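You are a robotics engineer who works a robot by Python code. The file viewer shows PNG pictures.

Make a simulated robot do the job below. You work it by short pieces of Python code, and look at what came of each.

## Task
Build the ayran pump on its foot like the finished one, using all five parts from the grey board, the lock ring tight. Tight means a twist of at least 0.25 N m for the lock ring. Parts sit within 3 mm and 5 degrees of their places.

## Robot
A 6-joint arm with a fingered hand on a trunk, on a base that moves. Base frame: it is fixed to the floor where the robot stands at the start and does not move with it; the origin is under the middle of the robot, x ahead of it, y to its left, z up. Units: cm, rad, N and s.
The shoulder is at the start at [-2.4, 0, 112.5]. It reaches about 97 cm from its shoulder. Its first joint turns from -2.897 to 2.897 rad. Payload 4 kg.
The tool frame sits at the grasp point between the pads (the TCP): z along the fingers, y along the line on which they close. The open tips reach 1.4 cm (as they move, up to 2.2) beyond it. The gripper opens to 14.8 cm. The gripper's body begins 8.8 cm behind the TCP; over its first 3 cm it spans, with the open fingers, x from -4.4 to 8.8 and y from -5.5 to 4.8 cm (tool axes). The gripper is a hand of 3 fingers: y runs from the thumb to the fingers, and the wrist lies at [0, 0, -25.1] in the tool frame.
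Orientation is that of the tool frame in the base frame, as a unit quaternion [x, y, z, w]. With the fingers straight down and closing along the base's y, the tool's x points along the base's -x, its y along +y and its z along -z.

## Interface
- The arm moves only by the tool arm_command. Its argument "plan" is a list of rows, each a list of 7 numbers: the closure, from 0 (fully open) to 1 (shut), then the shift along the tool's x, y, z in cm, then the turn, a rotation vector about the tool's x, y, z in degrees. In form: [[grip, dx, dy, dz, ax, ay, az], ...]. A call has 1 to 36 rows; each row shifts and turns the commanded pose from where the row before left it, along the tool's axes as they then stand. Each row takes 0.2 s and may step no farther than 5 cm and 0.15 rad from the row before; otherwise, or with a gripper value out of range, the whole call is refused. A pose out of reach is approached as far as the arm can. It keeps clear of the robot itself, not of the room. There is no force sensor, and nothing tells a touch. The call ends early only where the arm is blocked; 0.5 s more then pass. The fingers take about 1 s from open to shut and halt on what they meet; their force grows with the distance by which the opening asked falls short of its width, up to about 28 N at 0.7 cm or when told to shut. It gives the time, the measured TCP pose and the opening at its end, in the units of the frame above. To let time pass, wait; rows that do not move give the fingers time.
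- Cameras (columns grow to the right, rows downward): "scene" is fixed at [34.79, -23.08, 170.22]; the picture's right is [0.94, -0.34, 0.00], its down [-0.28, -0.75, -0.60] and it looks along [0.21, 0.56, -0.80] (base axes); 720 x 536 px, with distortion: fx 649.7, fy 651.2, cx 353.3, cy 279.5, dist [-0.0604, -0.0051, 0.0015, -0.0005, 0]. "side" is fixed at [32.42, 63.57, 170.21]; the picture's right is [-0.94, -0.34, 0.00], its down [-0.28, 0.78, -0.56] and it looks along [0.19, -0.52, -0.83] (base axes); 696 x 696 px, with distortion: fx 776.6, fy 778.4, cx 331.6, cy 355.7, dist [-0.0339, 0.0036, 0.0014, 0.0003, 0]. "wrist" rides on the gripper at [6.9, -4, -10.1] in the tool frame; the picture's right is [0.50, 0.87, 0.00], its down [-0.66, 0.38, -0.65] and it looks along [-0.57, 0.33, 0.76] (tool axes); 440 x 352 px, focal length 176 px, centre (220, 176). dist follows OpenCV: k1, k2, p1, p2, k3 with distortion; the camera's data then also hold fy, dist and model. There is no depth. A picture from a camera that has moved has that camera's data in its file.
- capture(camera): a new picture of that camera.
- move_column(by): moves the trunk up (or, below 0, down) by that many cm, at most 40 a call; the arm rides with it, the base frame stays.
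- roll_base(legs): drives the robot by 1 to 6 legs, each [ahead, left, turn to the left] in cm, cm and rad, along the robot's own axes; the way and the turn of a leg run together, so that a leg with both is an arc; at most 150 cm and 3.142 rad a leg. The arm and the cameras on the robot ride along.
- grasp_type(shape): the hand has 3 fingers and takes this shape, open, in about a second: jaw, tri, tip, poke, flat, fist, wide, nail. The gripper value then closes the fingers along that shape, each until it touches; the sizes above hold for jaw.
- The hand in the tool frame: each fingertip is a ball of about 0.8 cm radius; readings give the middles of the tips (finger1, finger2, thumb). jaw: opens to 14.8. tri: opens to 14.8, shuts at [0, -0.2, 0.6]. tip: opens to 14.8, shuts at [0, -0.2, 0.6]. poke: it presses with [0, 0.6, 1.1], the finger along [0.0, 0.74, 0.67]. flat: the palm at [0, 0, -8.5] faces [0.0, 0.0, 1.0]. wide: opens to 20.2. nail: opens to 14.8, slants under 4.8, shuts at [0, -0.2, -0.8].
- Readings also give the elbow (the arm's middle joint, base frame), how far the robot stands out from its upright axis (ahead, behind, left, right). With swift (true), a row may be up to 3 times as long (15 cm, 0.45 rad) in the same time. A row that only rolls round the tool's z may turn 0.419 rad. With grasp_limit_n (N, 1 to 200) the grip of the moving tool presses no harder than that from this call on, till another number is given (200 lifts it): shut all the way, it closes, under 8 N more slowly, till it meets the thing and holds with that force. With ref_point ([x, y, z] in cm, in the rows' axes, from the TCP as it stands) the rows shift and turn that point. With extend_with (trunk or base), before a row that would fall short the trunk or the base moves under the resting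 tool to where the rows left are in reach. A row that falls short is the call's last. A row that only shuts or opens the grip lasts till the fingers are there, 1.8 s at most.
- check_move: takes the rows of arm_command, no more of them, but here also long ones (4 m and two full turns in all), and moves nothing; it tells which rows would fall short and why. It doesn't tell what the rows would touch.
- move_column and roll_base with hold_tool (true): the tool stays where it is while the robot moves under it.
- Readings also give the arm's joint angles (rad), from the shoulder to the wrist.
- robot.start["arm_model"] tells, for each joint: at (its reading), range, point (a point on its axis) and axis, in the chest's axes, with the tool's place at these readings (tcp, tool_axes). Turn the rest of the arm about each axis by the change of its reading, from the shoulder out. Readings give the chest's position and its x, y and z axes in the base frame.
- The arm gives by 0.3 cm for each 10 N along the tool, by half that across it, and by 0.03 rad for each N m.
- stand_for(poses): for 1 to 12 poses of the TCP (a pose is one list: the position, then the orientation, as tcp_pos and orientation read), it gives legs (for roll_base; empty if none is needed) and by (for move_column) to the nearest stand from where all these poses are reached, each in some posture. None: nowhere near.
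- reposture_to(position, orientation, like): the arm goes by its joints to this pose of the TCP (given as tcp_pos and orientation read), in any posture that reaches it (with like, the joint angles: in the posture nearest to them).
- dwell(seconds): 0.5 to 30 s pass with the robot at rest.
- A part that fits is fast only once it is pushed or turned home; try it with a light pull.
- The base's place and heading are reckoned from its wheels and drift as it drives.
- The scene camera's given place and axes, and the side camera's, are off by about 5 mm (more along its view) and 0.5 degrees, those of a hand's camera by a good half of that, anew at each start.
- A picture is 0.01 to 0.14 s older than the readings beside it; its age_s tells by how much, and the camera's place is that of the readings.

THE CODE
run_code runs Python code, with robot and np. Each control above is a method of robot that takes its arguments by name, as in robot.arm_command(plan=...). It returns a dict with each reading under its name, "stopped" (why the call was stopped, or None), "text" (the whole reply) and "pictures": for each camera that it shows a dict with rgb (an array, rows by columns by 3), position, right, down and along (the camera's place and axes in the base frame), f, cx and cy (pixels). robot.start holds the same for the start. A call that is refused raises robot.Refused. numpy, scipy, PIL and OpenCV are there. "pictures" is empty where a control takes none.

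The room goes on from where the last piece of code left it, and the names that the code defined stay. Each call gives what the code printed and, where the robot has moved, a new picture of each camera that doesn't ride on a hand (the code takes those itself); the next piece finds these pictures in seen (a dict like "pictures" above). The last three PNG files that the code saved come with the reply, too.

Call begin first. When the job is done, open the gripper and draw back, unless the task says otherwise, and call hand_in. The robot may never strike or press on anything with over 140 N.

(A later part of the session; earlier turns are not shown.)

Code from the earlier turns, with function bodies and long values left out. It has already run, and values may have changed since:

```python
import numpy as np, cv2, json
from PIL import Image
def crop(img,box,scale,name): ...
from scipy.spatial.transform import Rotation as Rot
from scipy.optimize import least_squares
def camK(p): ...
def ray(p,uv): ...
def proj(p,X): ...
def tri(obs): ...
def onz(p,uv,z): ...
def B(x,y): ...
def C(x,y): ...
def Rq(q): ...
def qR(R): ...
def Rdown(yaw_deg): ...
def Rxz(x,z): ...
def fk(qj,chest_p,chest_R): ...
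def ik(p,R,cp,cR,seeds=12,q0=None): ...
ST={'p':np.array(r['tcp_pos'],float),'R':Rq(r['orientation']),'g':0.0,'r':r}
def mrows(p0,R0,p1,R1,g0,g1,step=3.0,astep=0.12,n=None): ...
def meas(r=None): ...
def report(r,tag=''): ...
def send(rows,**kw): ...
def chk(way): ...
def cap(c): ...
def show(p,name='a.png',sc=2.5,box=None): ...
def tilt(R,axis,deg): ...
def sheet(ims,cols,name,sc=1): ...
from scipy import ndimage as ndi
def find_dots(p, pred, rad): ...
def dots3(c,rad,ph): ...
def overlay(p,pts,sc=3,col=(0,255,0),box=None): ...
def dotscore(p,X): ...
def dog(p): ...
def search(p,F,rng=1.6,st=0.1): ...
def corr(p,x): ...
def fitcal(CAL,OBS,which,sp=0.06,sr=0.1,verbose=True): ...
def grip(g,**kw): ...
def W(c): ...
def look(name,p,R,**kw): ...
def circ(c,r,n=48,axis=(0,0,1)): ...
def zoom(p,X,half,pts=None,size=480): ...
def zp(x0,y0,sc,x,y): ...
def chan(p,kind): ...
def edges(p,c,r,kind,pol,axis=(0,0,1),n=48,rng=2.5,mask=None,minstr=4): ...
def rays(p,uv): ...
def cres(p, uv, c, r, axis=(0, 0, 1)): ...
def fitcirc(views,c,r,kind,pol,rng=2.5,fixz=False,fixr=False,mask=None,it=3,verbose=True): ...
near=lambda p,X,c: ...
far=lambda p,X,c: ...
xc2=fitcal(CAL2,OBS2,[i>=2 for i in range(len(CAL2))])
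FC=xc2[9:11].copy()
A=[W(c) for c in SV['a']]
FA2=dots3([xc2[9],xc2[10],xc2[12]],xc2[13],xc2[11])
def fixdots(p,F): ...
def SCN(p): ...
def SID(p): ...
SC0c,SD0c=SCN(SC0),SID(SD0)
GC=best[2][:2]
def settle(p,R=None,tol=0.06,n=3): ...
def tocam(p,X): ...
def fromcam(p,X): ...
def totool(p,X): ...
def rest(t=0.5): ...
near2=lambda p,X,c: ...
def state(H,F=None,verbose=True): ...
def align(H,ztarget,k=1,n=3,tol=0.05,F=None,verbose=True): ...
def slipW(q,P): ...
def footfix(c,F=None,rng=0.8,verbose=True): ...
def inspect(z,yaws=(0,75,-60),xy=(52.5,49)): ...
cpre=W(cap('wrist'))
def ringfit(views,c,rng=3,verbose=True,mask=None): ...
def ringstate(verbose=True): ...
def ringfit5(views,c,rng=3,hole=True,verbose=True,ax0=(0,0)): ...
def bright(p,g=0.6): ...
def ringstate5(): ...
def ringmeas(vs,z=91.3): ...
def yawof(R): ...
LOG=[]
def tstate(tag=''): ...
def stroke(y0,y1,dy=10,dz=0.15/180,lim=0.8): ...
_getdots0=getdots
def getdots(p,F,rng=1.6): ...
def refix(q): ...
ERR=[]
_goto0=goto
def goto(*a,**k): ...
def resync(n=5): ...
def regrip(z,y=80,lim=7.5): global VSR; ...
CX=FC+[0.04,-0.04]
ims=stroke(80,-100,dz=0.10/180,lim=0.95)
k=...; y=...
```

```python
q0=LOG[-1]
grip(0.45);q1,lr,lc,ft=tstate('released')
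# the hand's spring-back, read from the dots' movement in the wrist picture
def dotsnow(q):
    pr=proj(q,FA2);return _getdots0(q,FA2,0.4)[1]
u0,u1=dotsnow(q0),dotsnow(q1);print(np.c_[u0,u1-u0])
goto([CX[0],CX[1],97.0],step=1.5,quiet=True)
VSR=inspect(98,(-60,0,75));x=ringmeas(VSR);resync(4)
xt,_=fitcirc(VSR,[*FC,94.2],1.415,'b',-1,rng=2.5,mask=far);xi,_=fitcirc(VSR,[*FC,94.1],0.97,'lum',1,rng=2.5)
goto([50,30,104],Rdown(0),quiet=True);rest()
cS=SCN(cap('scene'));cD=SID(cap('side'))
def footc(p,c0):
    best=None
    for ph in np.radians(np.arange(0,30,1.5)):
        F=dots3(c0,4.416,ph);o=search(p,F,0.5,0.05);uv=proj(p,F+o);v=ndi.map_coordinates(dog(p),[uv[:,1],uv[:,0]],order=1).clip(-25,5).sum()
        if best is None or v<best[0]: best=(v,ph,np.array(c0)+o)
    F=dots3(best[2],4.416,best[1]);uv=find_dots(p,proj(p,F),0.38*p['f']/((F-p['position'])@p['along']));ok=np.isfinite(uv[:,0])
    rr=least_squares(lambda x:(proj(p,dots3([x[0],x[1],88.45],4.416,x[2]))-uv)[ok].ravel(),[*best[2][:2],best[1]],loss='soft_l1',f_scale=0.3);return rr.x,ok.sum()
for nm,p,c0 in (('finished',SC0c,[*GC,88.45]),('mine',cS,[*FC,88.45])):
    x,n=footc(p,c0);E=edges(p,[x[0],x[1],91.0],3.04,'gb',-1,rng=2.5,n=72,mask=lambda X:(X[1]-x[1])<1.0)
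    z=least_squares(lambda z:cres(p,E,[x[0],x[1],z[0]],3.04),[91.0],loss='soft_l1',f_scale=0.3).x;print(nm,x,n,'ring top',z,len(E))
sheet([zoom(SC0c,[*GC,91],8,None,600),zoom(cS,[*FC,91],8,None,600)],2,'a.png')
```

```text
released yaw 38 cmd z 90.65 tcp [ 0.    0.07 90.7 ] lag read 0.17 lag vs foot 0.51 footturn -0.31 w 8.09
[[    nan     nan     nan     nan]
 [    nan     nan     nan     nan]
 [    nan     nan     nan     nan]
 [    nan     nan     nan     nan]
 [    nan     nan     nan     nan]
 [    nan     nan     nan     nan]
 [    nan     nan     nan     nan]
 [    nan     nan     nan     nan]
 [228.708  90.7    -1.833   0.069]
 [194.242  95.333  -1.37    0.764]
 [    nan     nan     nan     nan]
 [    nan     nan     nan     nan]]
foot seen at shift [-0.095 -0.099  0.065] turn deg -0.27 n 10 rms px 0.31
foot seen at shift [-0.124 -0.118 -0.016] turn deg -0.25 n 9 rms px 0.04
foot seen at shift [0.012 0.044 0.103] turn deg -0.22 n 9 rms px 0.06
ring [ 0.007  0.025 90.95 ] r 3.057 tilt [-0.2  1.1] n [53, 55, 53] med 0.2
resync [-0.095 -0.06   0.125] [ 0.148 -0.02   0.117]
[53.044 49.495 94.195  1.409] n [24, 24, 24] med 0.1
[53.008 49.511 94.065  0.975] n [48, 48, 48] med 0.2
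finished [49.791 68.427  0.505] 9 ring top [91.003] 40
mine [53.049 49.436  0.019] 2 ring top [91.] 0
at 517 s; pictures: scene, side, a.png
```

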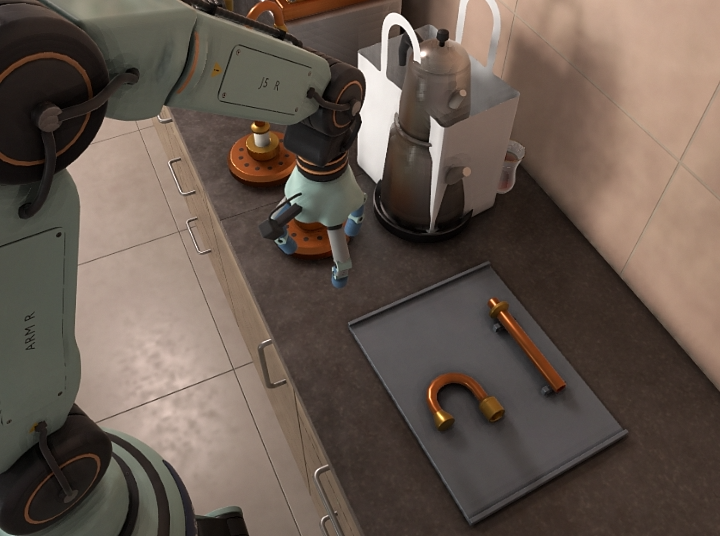

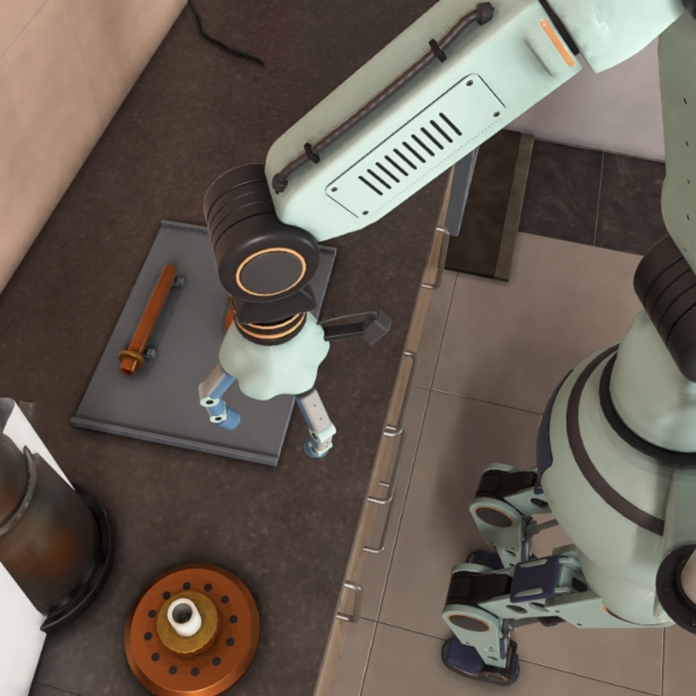

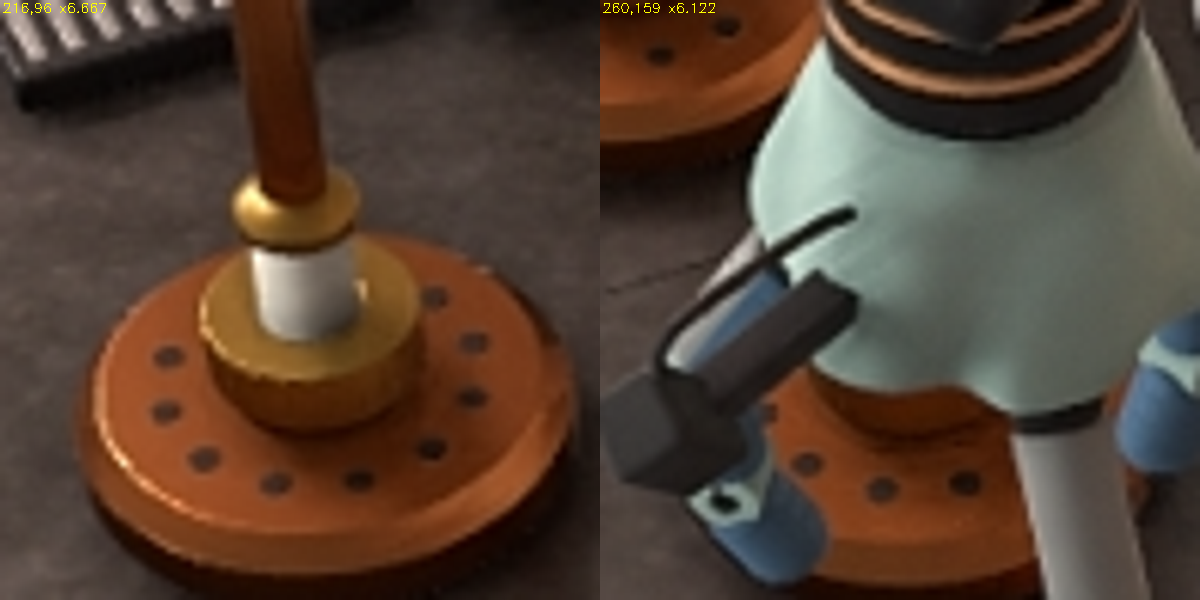

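```python
ph_now=xc2[11]+np.radians(-0.25);FA2=dots3([FC[0],FC[1],xc2[12]],xc2[13],ph_now)
print('nozzle',[ (z,(onz(SC0c,(280.5,33.4),z)[:2]-[49.79,68.43]).round(2)) for z in (109,110,110.5,111,112)])
T0=np.array([74.315,23.964,88.33]);T1=np.array([76.635,7.126,88.38]);tu=(T1-T0)/np.linalg.norm(T1-T0)
pts=np.vstack([circ(T0,0.9,16,tu),circ(T1,0.9,16,tu),circ(T0+1.8*tu,1.7,24,tu),[T0+k*tu for k in range(17)]])
sheet([zoom(A[6],T0+3*tu,5,pts),zoom(A[7],T0+3*tu,5,pts),zoom(cpre,T0+3*tu,5,pts),zoom(A[8],T1-2*tu,5,pts),zoom(A[11],T1-2*tu,5,pts),zoom(A[7],T1-3*tu,5,pts)],3,'a.png')
N0=np.array([66.254,6.461,88.391]);
sheet([zoom(A[i],[63,10,88],7,None) for i in (8,10,12,13,14,4)],3,'b.png')
```

```text
nozzle [(109, array([6.4 , 4.56])), (110, array([6.05, 2.99])), (110.5, array([5.88, 2.2 ])), (111, array([5.7 , 1.41])), (112, array([ 5.35, -0.16]))]
at 517 s; pictures: a.png, b.png
```

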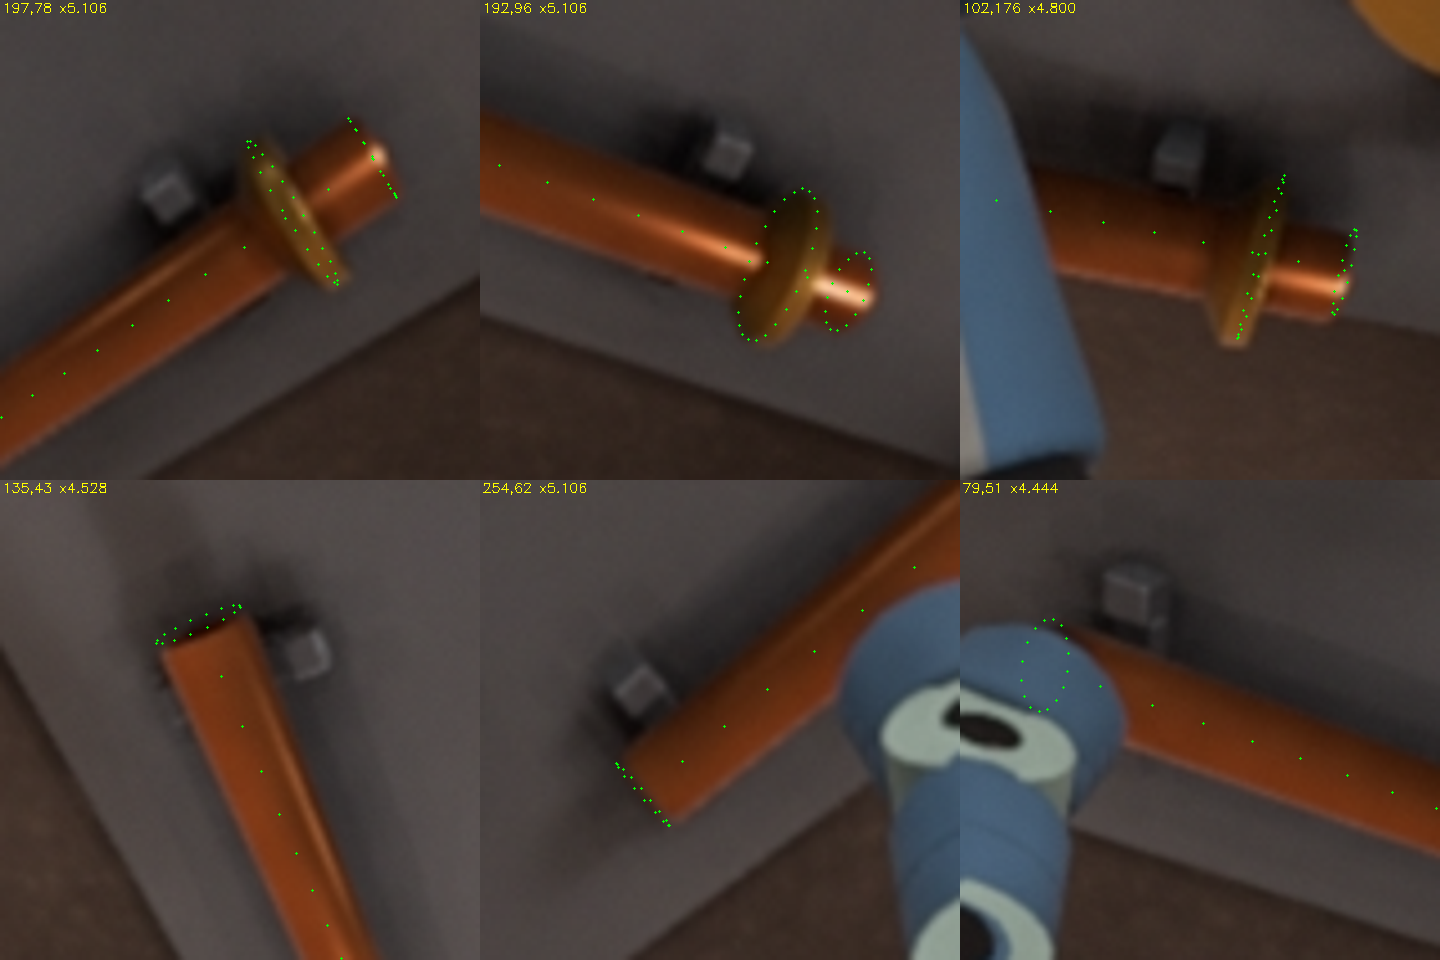

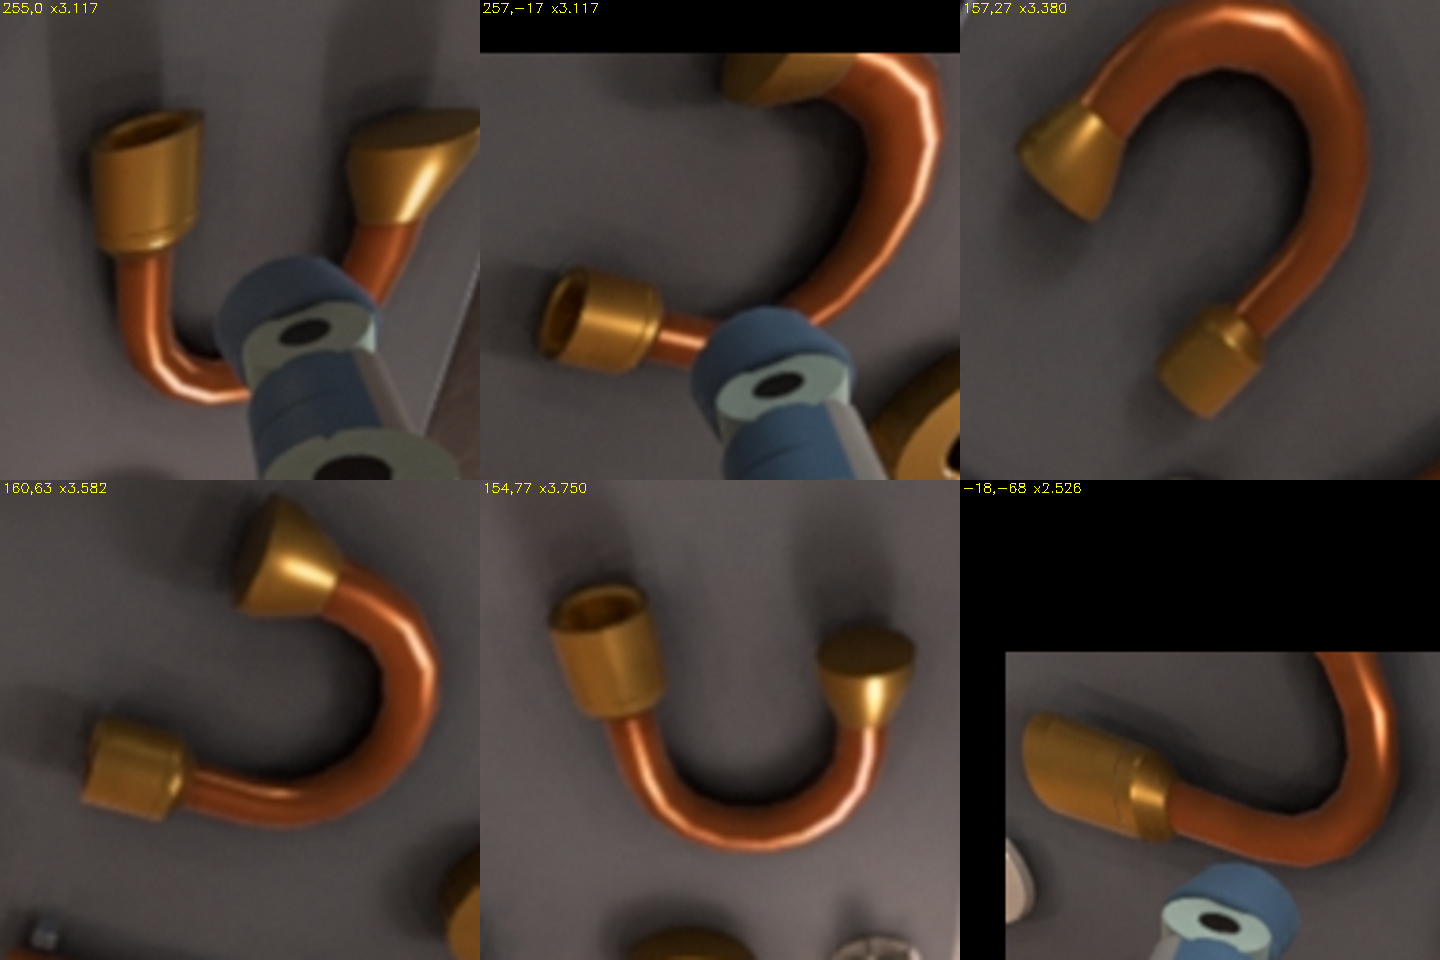

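```python
def line_edges(p,uv,nrm,kind,pol,rng,minstr,reject=None):
    I=ndi.gaussian_filter(chan(p,kind),0.5);ss=np.arange(-rng,rng+.01,0.1);out=[];im=p['rgb'].astype(int)
    for u,n in zip(uv,nrm):
        P=u+ss[:,None]*n
        if P.min()<3 or P[:,0].max()>I.shape[1]-4 or P[:,1].max()>I.shape[0]-4: continue
        a=P+0.5*n;b=P-0.5*n;x0,y0=max(int(u[0])-12,0),max(int(u[1])-12,0);sub=I[y0:y0+25,x0:x0+25]
        g=pol*(ndi.map_coordinates(sub,[a[:,1]-y0,a[:,0]-x0],order=3,mode='nearest')-ndi.map_coordinates(sub,[b[:,1]-y0,b[:,0]-x0],order=3,mode='nearest'))
        k=g.argmax()
        if 0<k<len(ss)-1 and g[k]>minstr:
            o=np.round(P[k]+2*n).astype(int);c=im[min(o[1],im.shape[0]-1),min(o[0],im.shape[1]-1)]
            if c[2]-c[0]>12 or c[1]-c[0]>6: continue   # robot finger outside the edge
            out.append(P[k])
    return np.array(out).reshape(-1,2)
def cyl_edges(p,P0,u,ss,r,kind='rb',pol=-1,rng=2.5,minstr=6):
    X=P0+np.asarray(ss)[:,None]*u;v=X-p['position'];n=np.cross(u,v);n/=np.linalg.norm(n,axis=1)[:,None];out=[]
    for sg in (1,-1):
        a=proj(p,X+sg*r*n);t=proj(p,X+sg*r*n+0.05*u)-a;nr=np.c_[t[:,1],-t[:,0]];nr/=np.linalg.norm(nr,axis=1)[:,None]
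        nr*=np.sign(((a-proj(p,X))*nr).sum(1))[:,None];out.append(line_edges(p,a,nr,kind,pol,rng,minstr))
    return np.vstack(out)
def cyl_res(p,uv,P0,u,r):
    if len(uv)==0: return np.zeros(0)
    o,v=rays(p,uv);n=np.cross(v,u);n/=np.linalg.norm(n,axis=1)[:,None];d=np.abs(n@(P0-o))
    w=np.cross(u,n);t=(w@(P0-o))/(w*v).sum(1)
    return (d-r)*p['f']/t
def unit(v): v=np.array(v,float);return v/np.linalg.norm(v)
def fitcyl(views,P0,u,ss,r,fixr=False,rng=3,prior=None,verbose=True,sss=None,kind='rb'):
    P0=np.array(P0,float);u=unit(u);e1=unit(np.cross(u,[0.3,0.2,0.9] if abs(u[2])<0.8 else [1,0,0]));e2=np.cross(u,e1)
    mk=lambda x:(P0+x[0]*e1+x[1]*e2,unit(u+x[2]*e1+x[3]*e2),r+(0 if fixr else x[4]));x=np.zeros(5)
    for it in range(4):
        a,b,c=mk(x);E=[cyl_edges(p,a,b,ss if sss is None else sss[i],c,kind=kind,rng=rng if it<2 else 1.5) for i,p in enumerate(views)]
        f=lambda y:np.concatenate([cyl_res(p,e,*mk(y-1)) for p,e in zip(views,E)]+[(y-1)*(0.01 if prior is None else prior)])
        rr=least_squares(f,x+1,loss='soft_l1',f_scale=0.3);x=rr.x-1
    a,b,c=mk(x)
    if verbose: print('axis pt',a,'dir',b,'r %.3f'%c,'n',[len(e) for e in E],'med',np.median(np.abs(rr.fun)).round(2))
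    return a,b,c,E
TV=[A[i] for i in (6,7,8,9,10,11,13)]+[SC0c,SD0c]
T0f,tuf,tr,E=fitcyl(TV,T0,tu,np.arange(3.2,16.5,0.4),0.9)
# ends, along the axis
def s_on_axis(p,uv,P0,u):
    o,v=ray(p,uv);A_=np.array([u,-v]).T;s,t=np.linalg.lstsq(A_,o-P0,rcond=None)[0];return s
print('bottom',s_on_axis(A[6],zp(197,78,5.106,373,158),T0f,tuf),s_on_axis(cpre,zp(102,176,4.8,1343,276),T0f,tuf))
print('collar lower face',s_on_axis(A[6],zp(197,78,5.106,310,208),T0f,tuf),s_on_axis(cpre,zp(102,176,4.8,1268,268),T0f,tuf))
print('top',s_on_axis(A[8],zp(135,43,4.528,203,630),T0f,tuf),s_on_axis(A[11],zp(254,62,5.106,645,793),T0f,tuf))
cp=np.array(ST['r']['chest position']);cR=np.array(ST['r']['chest axes']).T;print(cp)
for dy in (0,12,16):
  print(dy)
  for nm,p,R in [('tube',[75.3,16.5,89],Rdown(97.8)),('tube up',[72,16.5,100],Rdown(97.8)),('neck',[65.6,9,88],Rdown(-80)),('ins90',[53,49,100.5],Rxz([0,0,1],[0,1,0])),('ins60',[53,49,100.5],Rxz([0,0,1],[0.5,0.866,0])),('neck90',[53,49,111],Rxz([0,0,1],[0,1,0])),('top',[55,51,118],Rdown(0))]:
    print(' ',nm,[np.round(v,2) for v in ik(np.array(p),R,cp+[0,dy,0],cR,seeds=5,q0=ST['r']['joint angles'])])
```

```text
axis pt [74.355 23.97  88.343] dir [ 0.135 -0.991  0.003] r 0.901 n [68, 65, 68, 61, 65, 54, 60, 68, 68] med 0.2
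bottom -0.006877301820190367 -0.011447253480310874
collar lower face 1.4829257441686516 1.57832703378025
top 16.865635216345545 16.943115074984735
[ 10.53   9.88 112.87]
0
  tube []
  tube up []
  neck [array([ 0.02,  0.6 ,  1.75,  0.  ,  0.67, -0.19])]
  ins90 [array([-0.33,  0.75,  2.06,  1.89,  1.47, -1.39])]
  ins60 [array([-0.55,  0.71,  2.37,  2.64,  1.58, -1.66]), array([-0.55,  0.71,  2.37, -0.5 , -1.58,  1.49])]
  neck90 [array([-0.34,  0.48,  2.12,  1.87,  1.4 , -1.19])]
  top [array([-0.84,  0.49,  1.06, -0.1 ,  1.5 , -0.73])]
12
  tube [array([0.09, 0.79, 1.29, 0.01, 0.92, 2.91])]
  tube up [array([0.09, 0.56, 1.4 , 0.01, 1.05, 2.9 ])]
  neck [array([ 0.24,  0.63,  1.68,  0.05,  0.7 , -0.46])]
  ins90 [array([-0.05,  0.72,  2.14,  1.62,  1.56, -1.43])]
  ins60 [array([-0.19,  0.69,  2.5 ,  2.28,  1.67, -1.73])]
  neck90 [array([-0.05,  0.44,  2.2 ,  1.62,  1.55, -1.2 ])]
  top [array([-0.67,  0.23,  1.44, -0.08,  1.37, -0.89])]
16
  tube [array([0.15, 0.81, 1.27, 0.02, 0.94, 2.84])]
  tube up [array([0.16, 0.57, 1.37, 0.02, 1.06, 2.83])]
  neck [array([ 0.32,  0.65,  1.64,  0.06,  0.73, -0.53])]
  ins90 [array([ 0.05,  0.72,  2.14,  1.52,  1.58, -1.43])]
  ins60 [array([-0.05,  0.69,  2.52,  2.14,  1.67, -1.74])]
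  neck90 [array([ 0.05,  0.44,  2.2 ,  1.53,  1.59, -1.2 ])]
  top [array([-0.6 ,  0.17,  1.52, -0.08,  1.34, -0.96])]
at 517 s; pictures: none, as the robot has not moved
```

```python
goto([52,22,104],Rdown(0),quiet=True);grip(0.0)
r=robot.roll_base(legs=[[0,14,0]]);print(r['text']);ST['r']=r
ST['p'],ST['R']=meas(r);ERR.clear()
NV=[]
for p,R in [([52.5,48,99],Rdown(0)),([52.5,48,99],Rdown(70)),([52.5,48,99],Rdown(-60)),([52,44,101],Rdown(20))]:
    c=W(look('n',p,R));q,x=footfix(c,rng=1.5);NV.append((c,x))
print(np.array(ERR))
```

```text
clock: 520.9
tcp_pos: [52.23, 35.69, 103.93]
orientation: [0.0, 1.0, -0.001, 0.001]
width: 14.69
shape: jaw
fingertips: [[7.11, 4.1, 0.58], [-7.05, 4.08, 0.66], [-0.04, -8.18, 0.68]]
joint angles: [-0.33, 0.086, 0.0, 2.056, -0.058, 0.876, -1.21]
elbow: [25.03, 25.51, 148.31]
trunk travel left (down, up): [-27.5, 4.2]
robot x, y, heading: [16.08, 23.4, -0.001]
stands out: [44.4, 27.8, 33.0, 26.0]
chest position: [10.63, 23.49, 112.92]
chest axes: [[0.9912, -0.0016, -0.1322], [0.0017, 1.0, 0.0007], [0.1322, -0.0009, 0.9912]]
foot seen at shift [-0.074  0.079 -0.001] turn deg 0.15 n 9 rms px 0.05
foot seen at shift [-0.061 -0.003 -0.133] turn deg 0.04 n 9 rms px 0.07
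foot seen at shift [-0.058  0.029  0.03 ] turn deg -0.06 n 11 rms px 0.18
foot seen at shift [ 0.096 -0.002 -0.03 ] turn deg 0.12 n 9 rms px 0.06
[[-0.06  -0.02   0.04  -0.004 -0.002  0.   ]
 [-0.06   0.01   0.04   0.     0.    -0.001]
 [-0.13   0.17   0.1   -0.003 -0.001 -0.   ]
 [ 0.06  -0.07   0.19   0.    -0.002  0.005]]
at 534 s; pictures: scene, side
```

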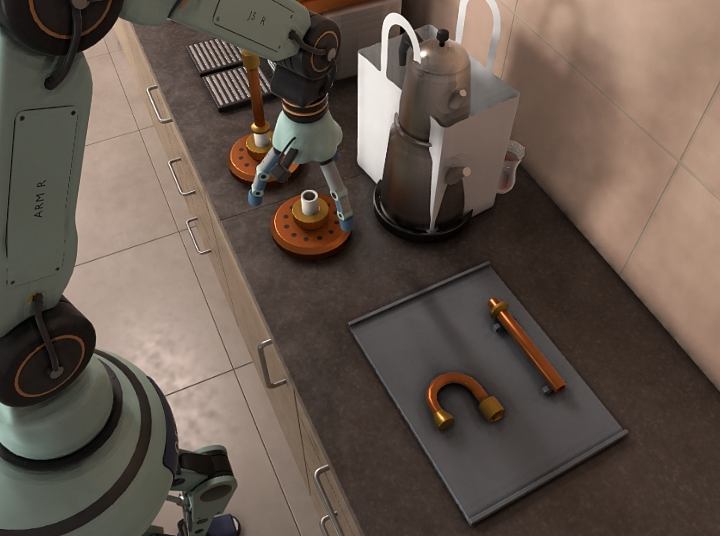

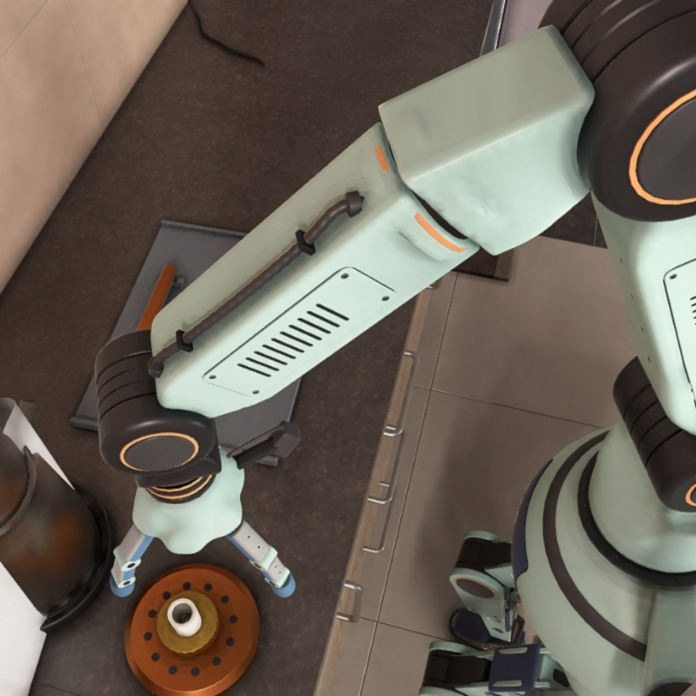

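```python
goto([56,32,104],Rdown(0),quiet=True)
grip(0.6)
goto([66,16,102],Rdown(-100),quiet=True)
goto([70,15,100],Rdown(-200),quiet=True)
yawT=np.degrees(np.arctan2(-tuf[1],-tuf[0]));print(yawT)
RT=Rdown(yawT);sG=8.5
PT=T0f+sG*tuf+0.55*RT[:,1]+[0,0,0.55]
goto(PT+[0,0,5],RT);rest();c=W(cap('wrist'))
a,b,rr_,E=fitcyl([c],T0f,tuf,np.arange(3,16.5,0.4),0.9,fixr=True,prior=np.array([0.01,10,0.01,200,1]))
print(totool(c,a+sG*b),c['Rt'].T@b)
Image.fromarray(overlay(c,E[0],2.5)).save('a.png')
```

```text
97.7548079305554
 t 546.8 pos [74.86 15.61 94.11] err [-0.097  0.137  0.194] rerr [ 0.312  0.184 -0.051] w 5.86 q [0.131 0.721 0.    1.279 0.024 1.016 2.862] 
axis pt [74.307 23.963 88.426] dir [ 0.135 -0.991  0.004] r 0.900 n [68] med 0.11
[ 0.192 -0.598  5.678] [ 1.     0.002 -0.011]
at 547 s; pictures: scene, side, a.png
```

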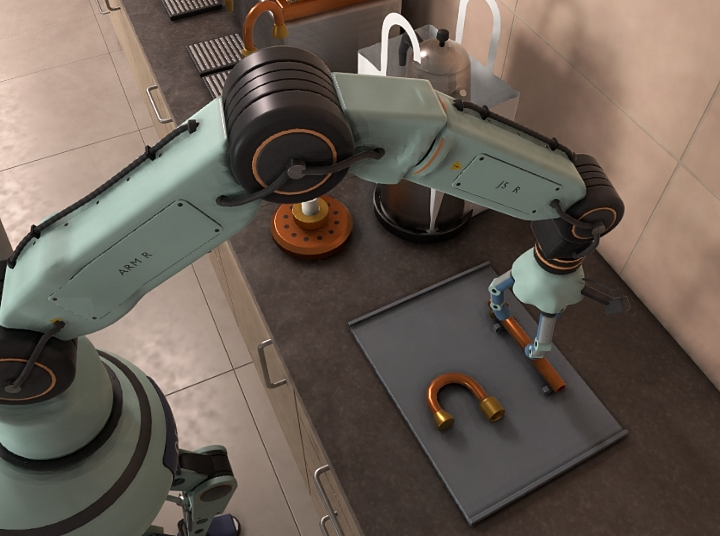

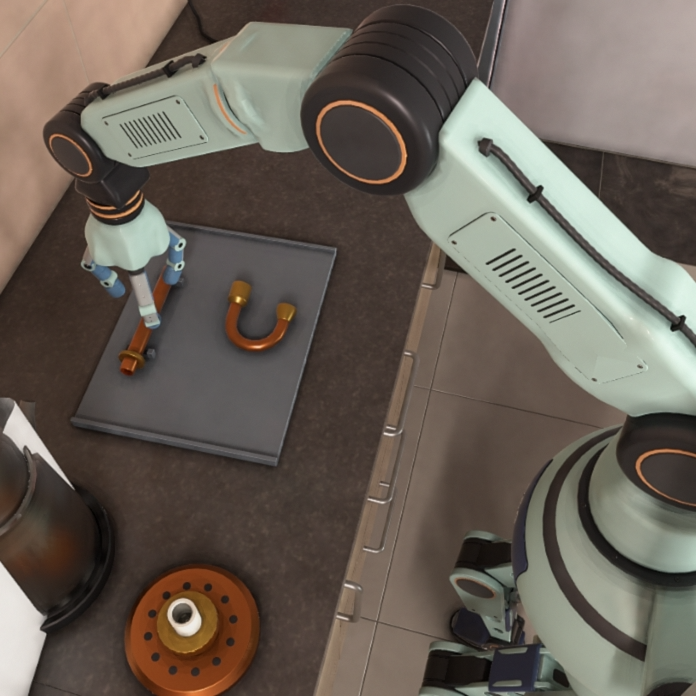

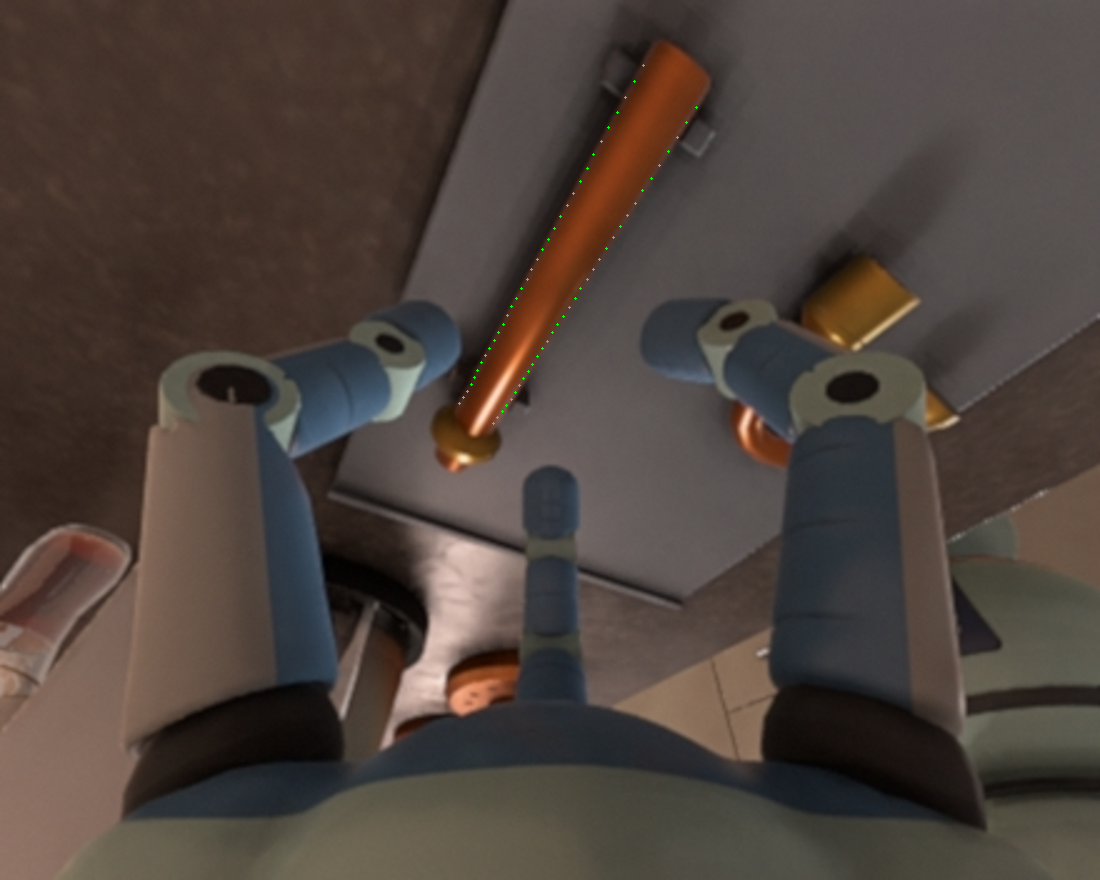

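```python
goto(PT+[0,0,-0.12],RT,step=1.2);rest();cpre=W(cap('wrist'))
ims=[cpre['rgb']]
r=grip(0.77,grasp_limit_n=7.5);rest();print(ST['r']['width'],ST['r']['fingertips']);ims.append(cap('wrist')['rgb'])
r=grip(1.0,grasp_limit_n=7.5);rest();print(ST['r']['width'],ST['r']['fingertips']);cg=W(cap('wrist'));ims.append(cg['rgb'])
for c in (cpre,cg):
    a,b,rr_,E=fitcyl([c],T0f,tuf,np.arange(3,16.5,0.4),0.9,fixr=True,rng=4)
    print(totool(c,a+sG*b),c['Rt'].T@b)
report(ST['r'])
sheet([im[0:260,120:380] for im in ims],3,'a.png',2.2)
```

```text
t 548.8 pos [74.75 15.48 89.03] err [-0.207  0.007  0.234] rerr [0.226 0.259 0.11 ] w 5.86 q [0.131 0.792 0.    1.3   0.026 0.922 2.857] 
3.38 [[2.07, 1.18, 0.62], [-2.14, 1.33, 0.63], [0.05, -2.54, 0.56]]
2.46 [[0.98, 0.83, 0.44], [-1.39, 0.89, 0.41], [0.02, -2.11, 0.54]]
axis pt [74.126 23.936 87.597] dir [ 0.157 -0.984  0.088] r 0.900 n [68] med 0.25
[-0.004 -0.721  0.689] [ 0.995 -0.021 -0.093]
axis pt [74.33  23.965 88.028] dir [ 0.145 -0.987  0.063] r 0.900 n [60] med 0.15
[ 0.01  -0.814  0.43 ] [ 0.998 -0.009 -0.068]
 t 552.5 pos [74.76 15.47 89.  ] err [-0.197 -0.003  0.204] rerr [0.226 0.259 0.11 ] w 2.46 q [0.131 0.792 0.    1.302 0.026 0.92  2.857]
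at 552 s; pictures: scene, side, a.png
```

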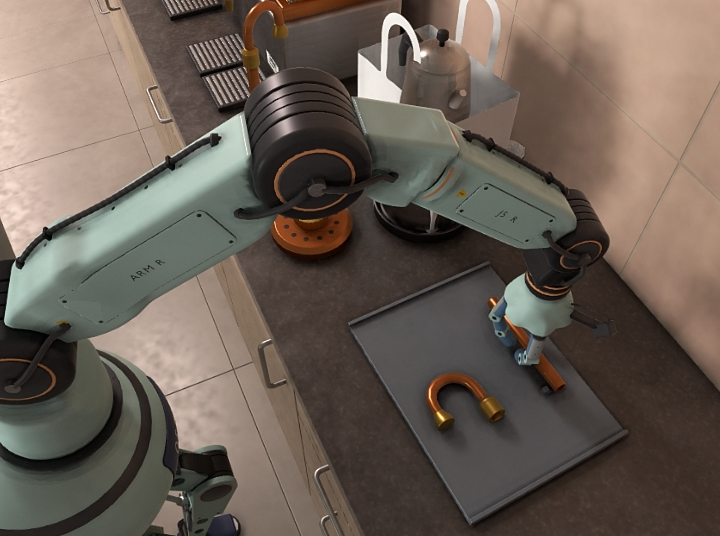

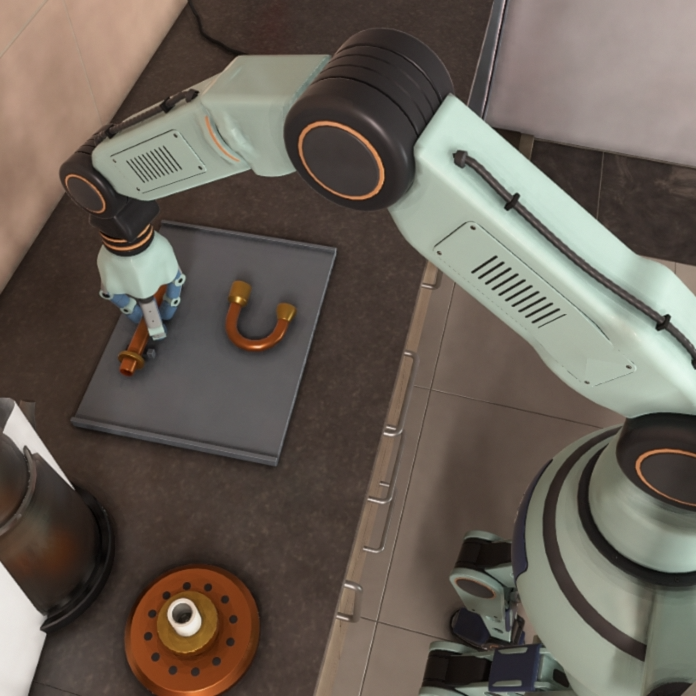

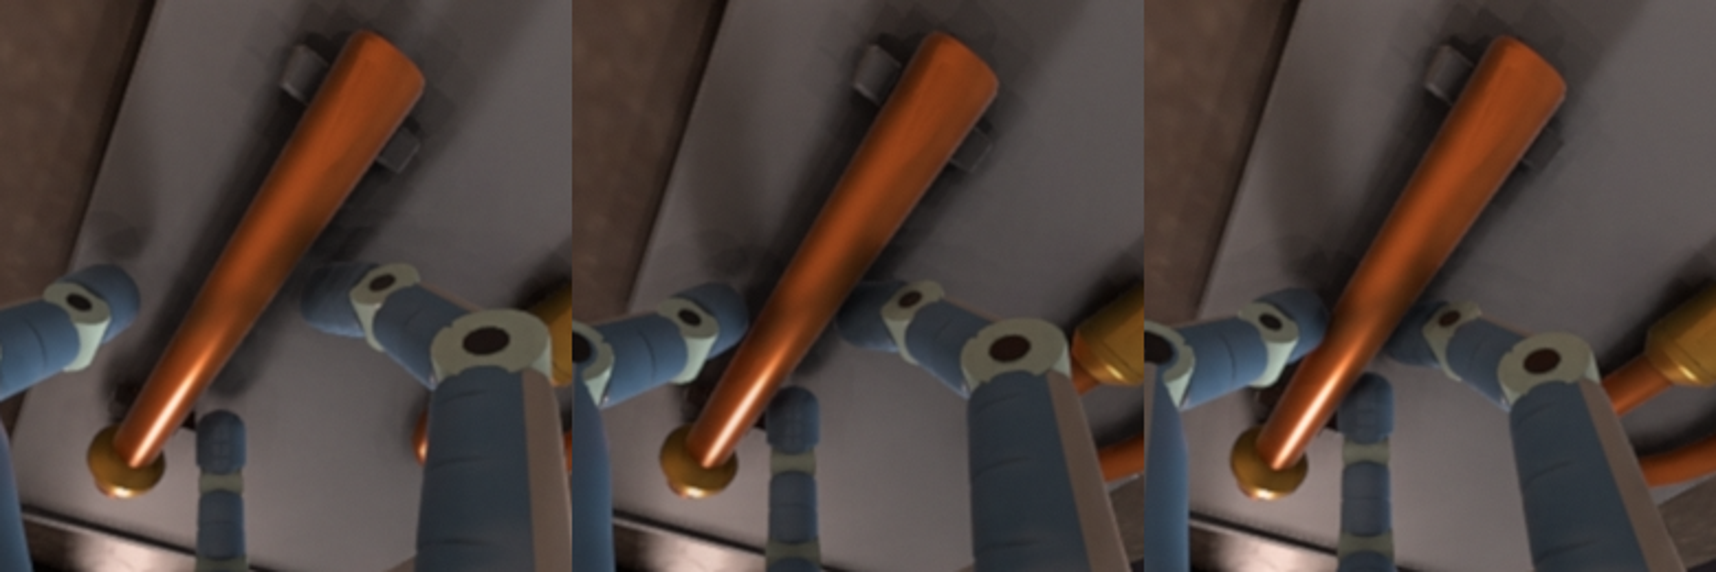

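```python
r=grip(1.0,grasp_limit_n=13);rest();print(ST['r']['width'],ST['r']['fingertips']);cg2=W(cap('wrist'))
goto(ST['p']+[0,0,2.5],step=0.6,quiet=True);rest();cl=W(cap('wrist'));print(ST['r']['width'],ST['r']['fingertips'])
goto(ST['p']+[0,0,8],step=2,quiet=True);rest();cl2=W(cap('wrist'));print(ST['r']['width'],ST['r']['fingertips'])
sheet([v['rgb'][0:260,120:380] for v in (cg2,cl,cl2)],3,'a.png',2.2)
```

```text
2.31 [[0.76, 0.74, 0.41], [-1.05, 0.75, 0.29], [-0.02, -2.15, 0.59]]
2.23 [[0.52, 0.66, 0.21], [-0.76, 0.64, 0.22], [-0.02, -2.15, 0.59]]
2.16 [[0.48, 0.69, 0.29], [-0.76, 0.64, 0.22], [-0.02, -2.15, 0.59]]
at 557 s; pictures: scene, side, a.png
```

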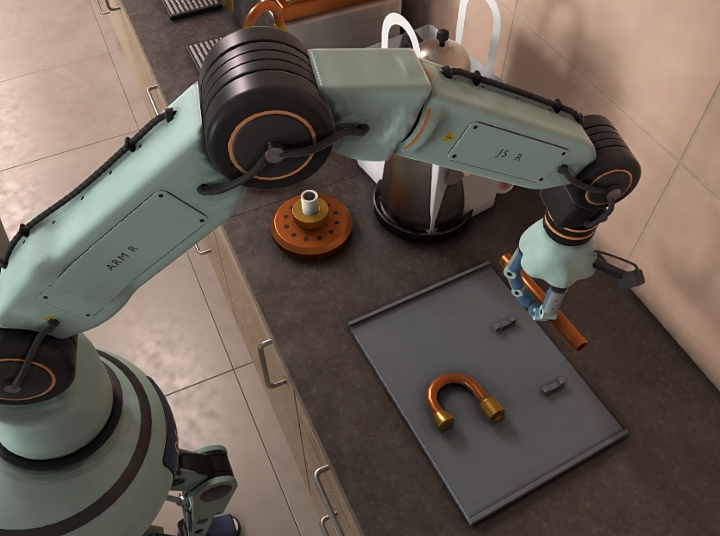

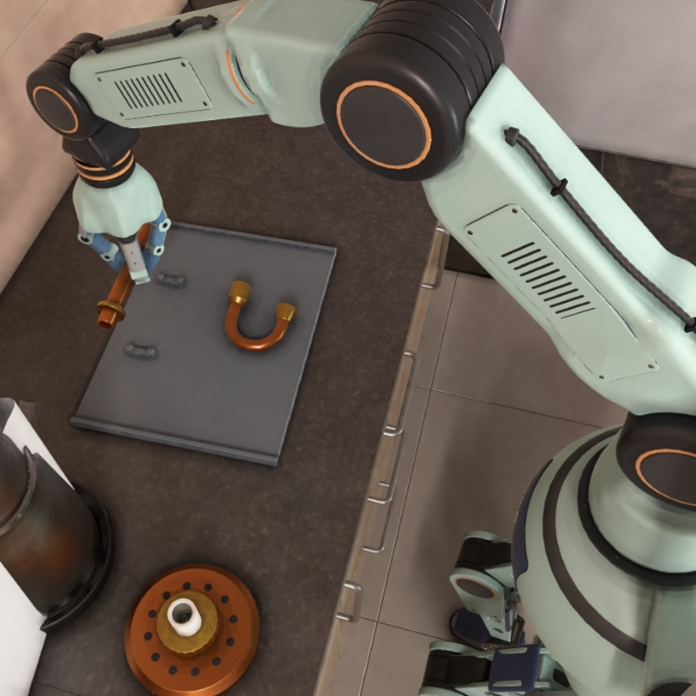

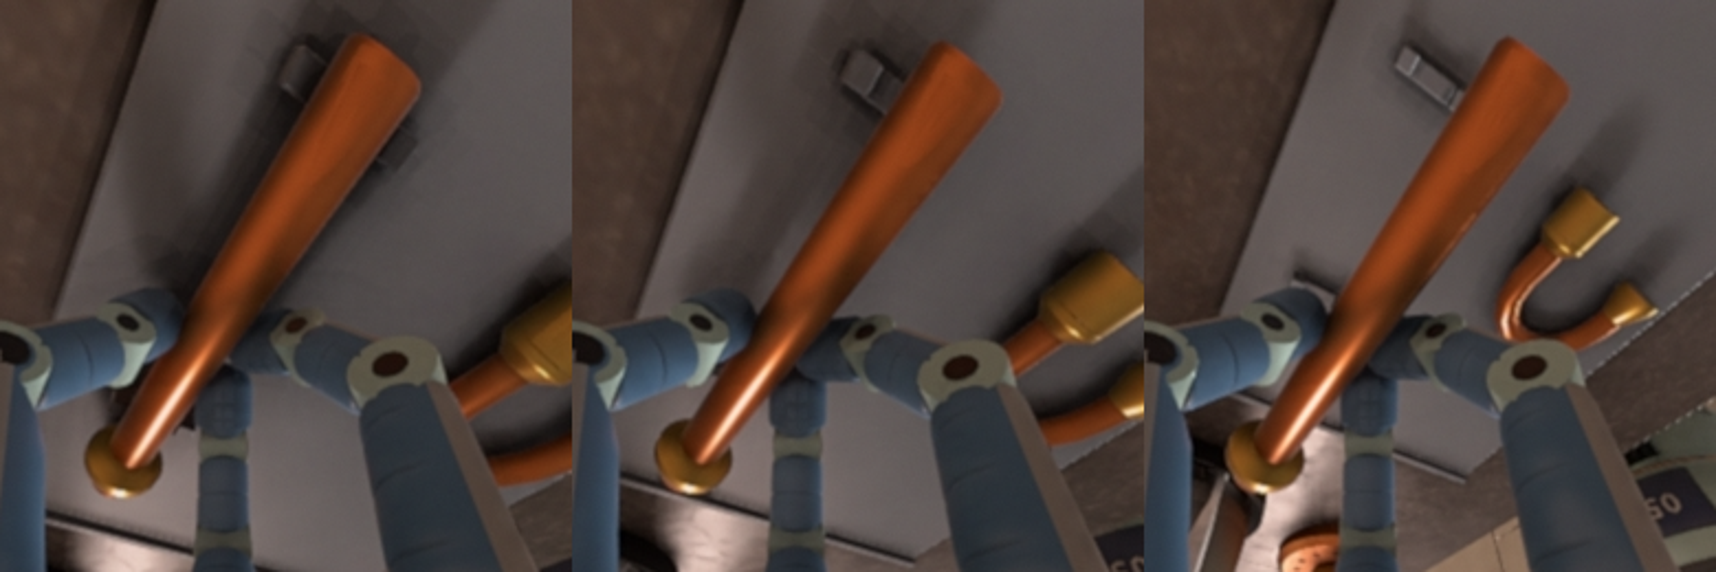

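```python
goto([66,18,103],Rdown(-200),step=2,astep=0.1,quiet=True)
goto([58,22,104],Rdown(-90),step=2,astep=0.1)
RI=Rxz([0,0,1],[0,1,0])
Rm=tilt(Rdown(-90),[1,0,0],45)
chk([([55,32,104],Rm),([53,40,106],RI),([53,49,106],RI),([53,49,101],RI)])
rest();c=W(cap('wrist'));print(ST['r']['width'],ST['r']['fingertips'])
sheet([v['rgb'][0:260,120:380] for v in (cl2,c)],2,'a.png',2.2)
```

```text
t 564.6 pos [ 57.92  22.   104.31] err [-0.08  0.    0.31] rerr [-0.162 -0.    -0.   ] w 2.22 q [ 0.031  0.162  0.     1.927  0.002  0.92  -0.035] 
every row is in reach
fingertips at the last pose, as now bent (base frame): [[53.6, 49.3, 101.9], [53.6, 49.2, 100.4], [50.7, 49.6, 101.3]]
2.22 [[0.57, 0.58, 0.3], [-0.87, 0.58, 0.25], [0.05, -2.3, 0.52]]
at 565 s; pictures: scene, side, a.png
```

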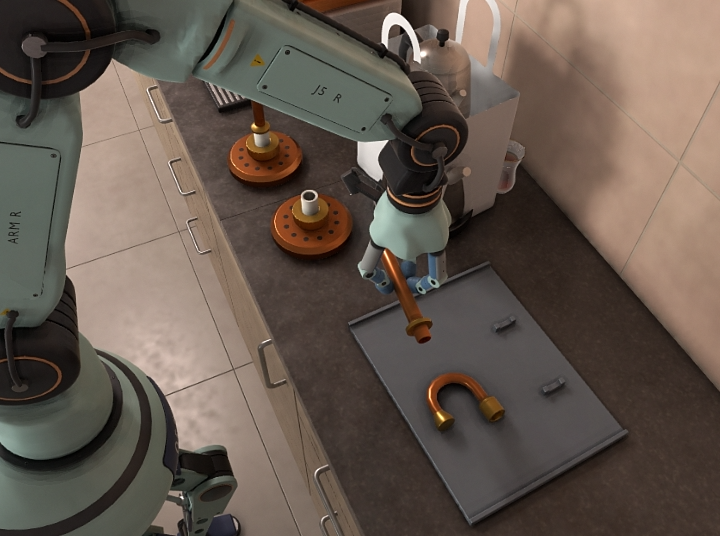

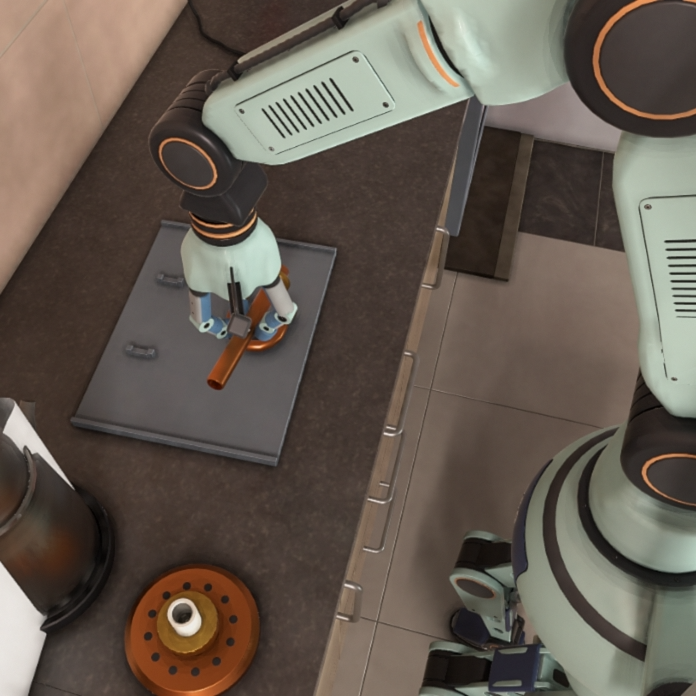

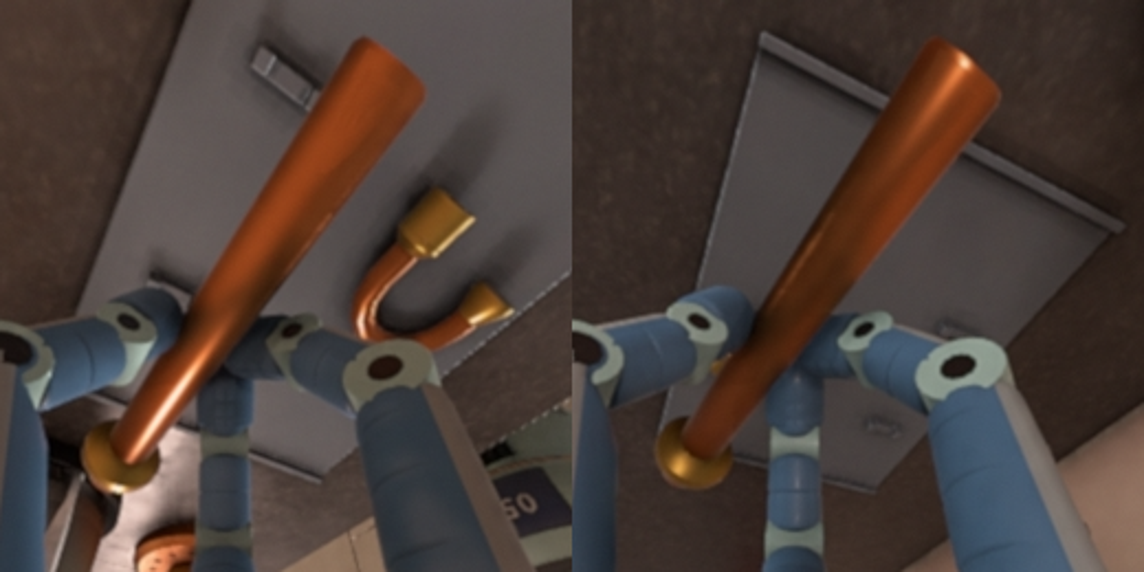

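```python
goto([55,32,105],Rm,step=2,astep=0.09,quiet=True)
goto([53.8,41,107],RI,step=2,astep=0.09)
goto([53.8,48.8,107],RI,step=2)
rest();c=W(cap('wrist'));cS=SCN(cap('scene'));cD=SID(cap('side'));print(ST['r']['width'],ST['r']['fingertips'])
show(c)
sheet([zoom(v,[53,49.5,102],14,None,800) for v in (cS,cD)],2,'b.png')
```

```text
t 569.6 pos [ 53.84  41.21 107.32] err [0.04 0.21 0.32] rerr [0.    0.115 0.115] w 2.22 q [ 0.178  0.562  0.     2.138  1.403  1.649 -1.265] 
 t 570.9 pos [ 53.79  48.93 107.21] err [-0.01  0.13  0.21] rerr [0.    0.115 0.344] w 2.22 q [-0.012  0.548  0.     2.164  1.578  1.567 -1.272] 
2.22 [[0.57, 0.58, 0.3], [-0.87, 0.58, 0.25], [0.02, -2.2, 0.55]]
at 571 s; pictures: scene, side, a.png, b.png
```

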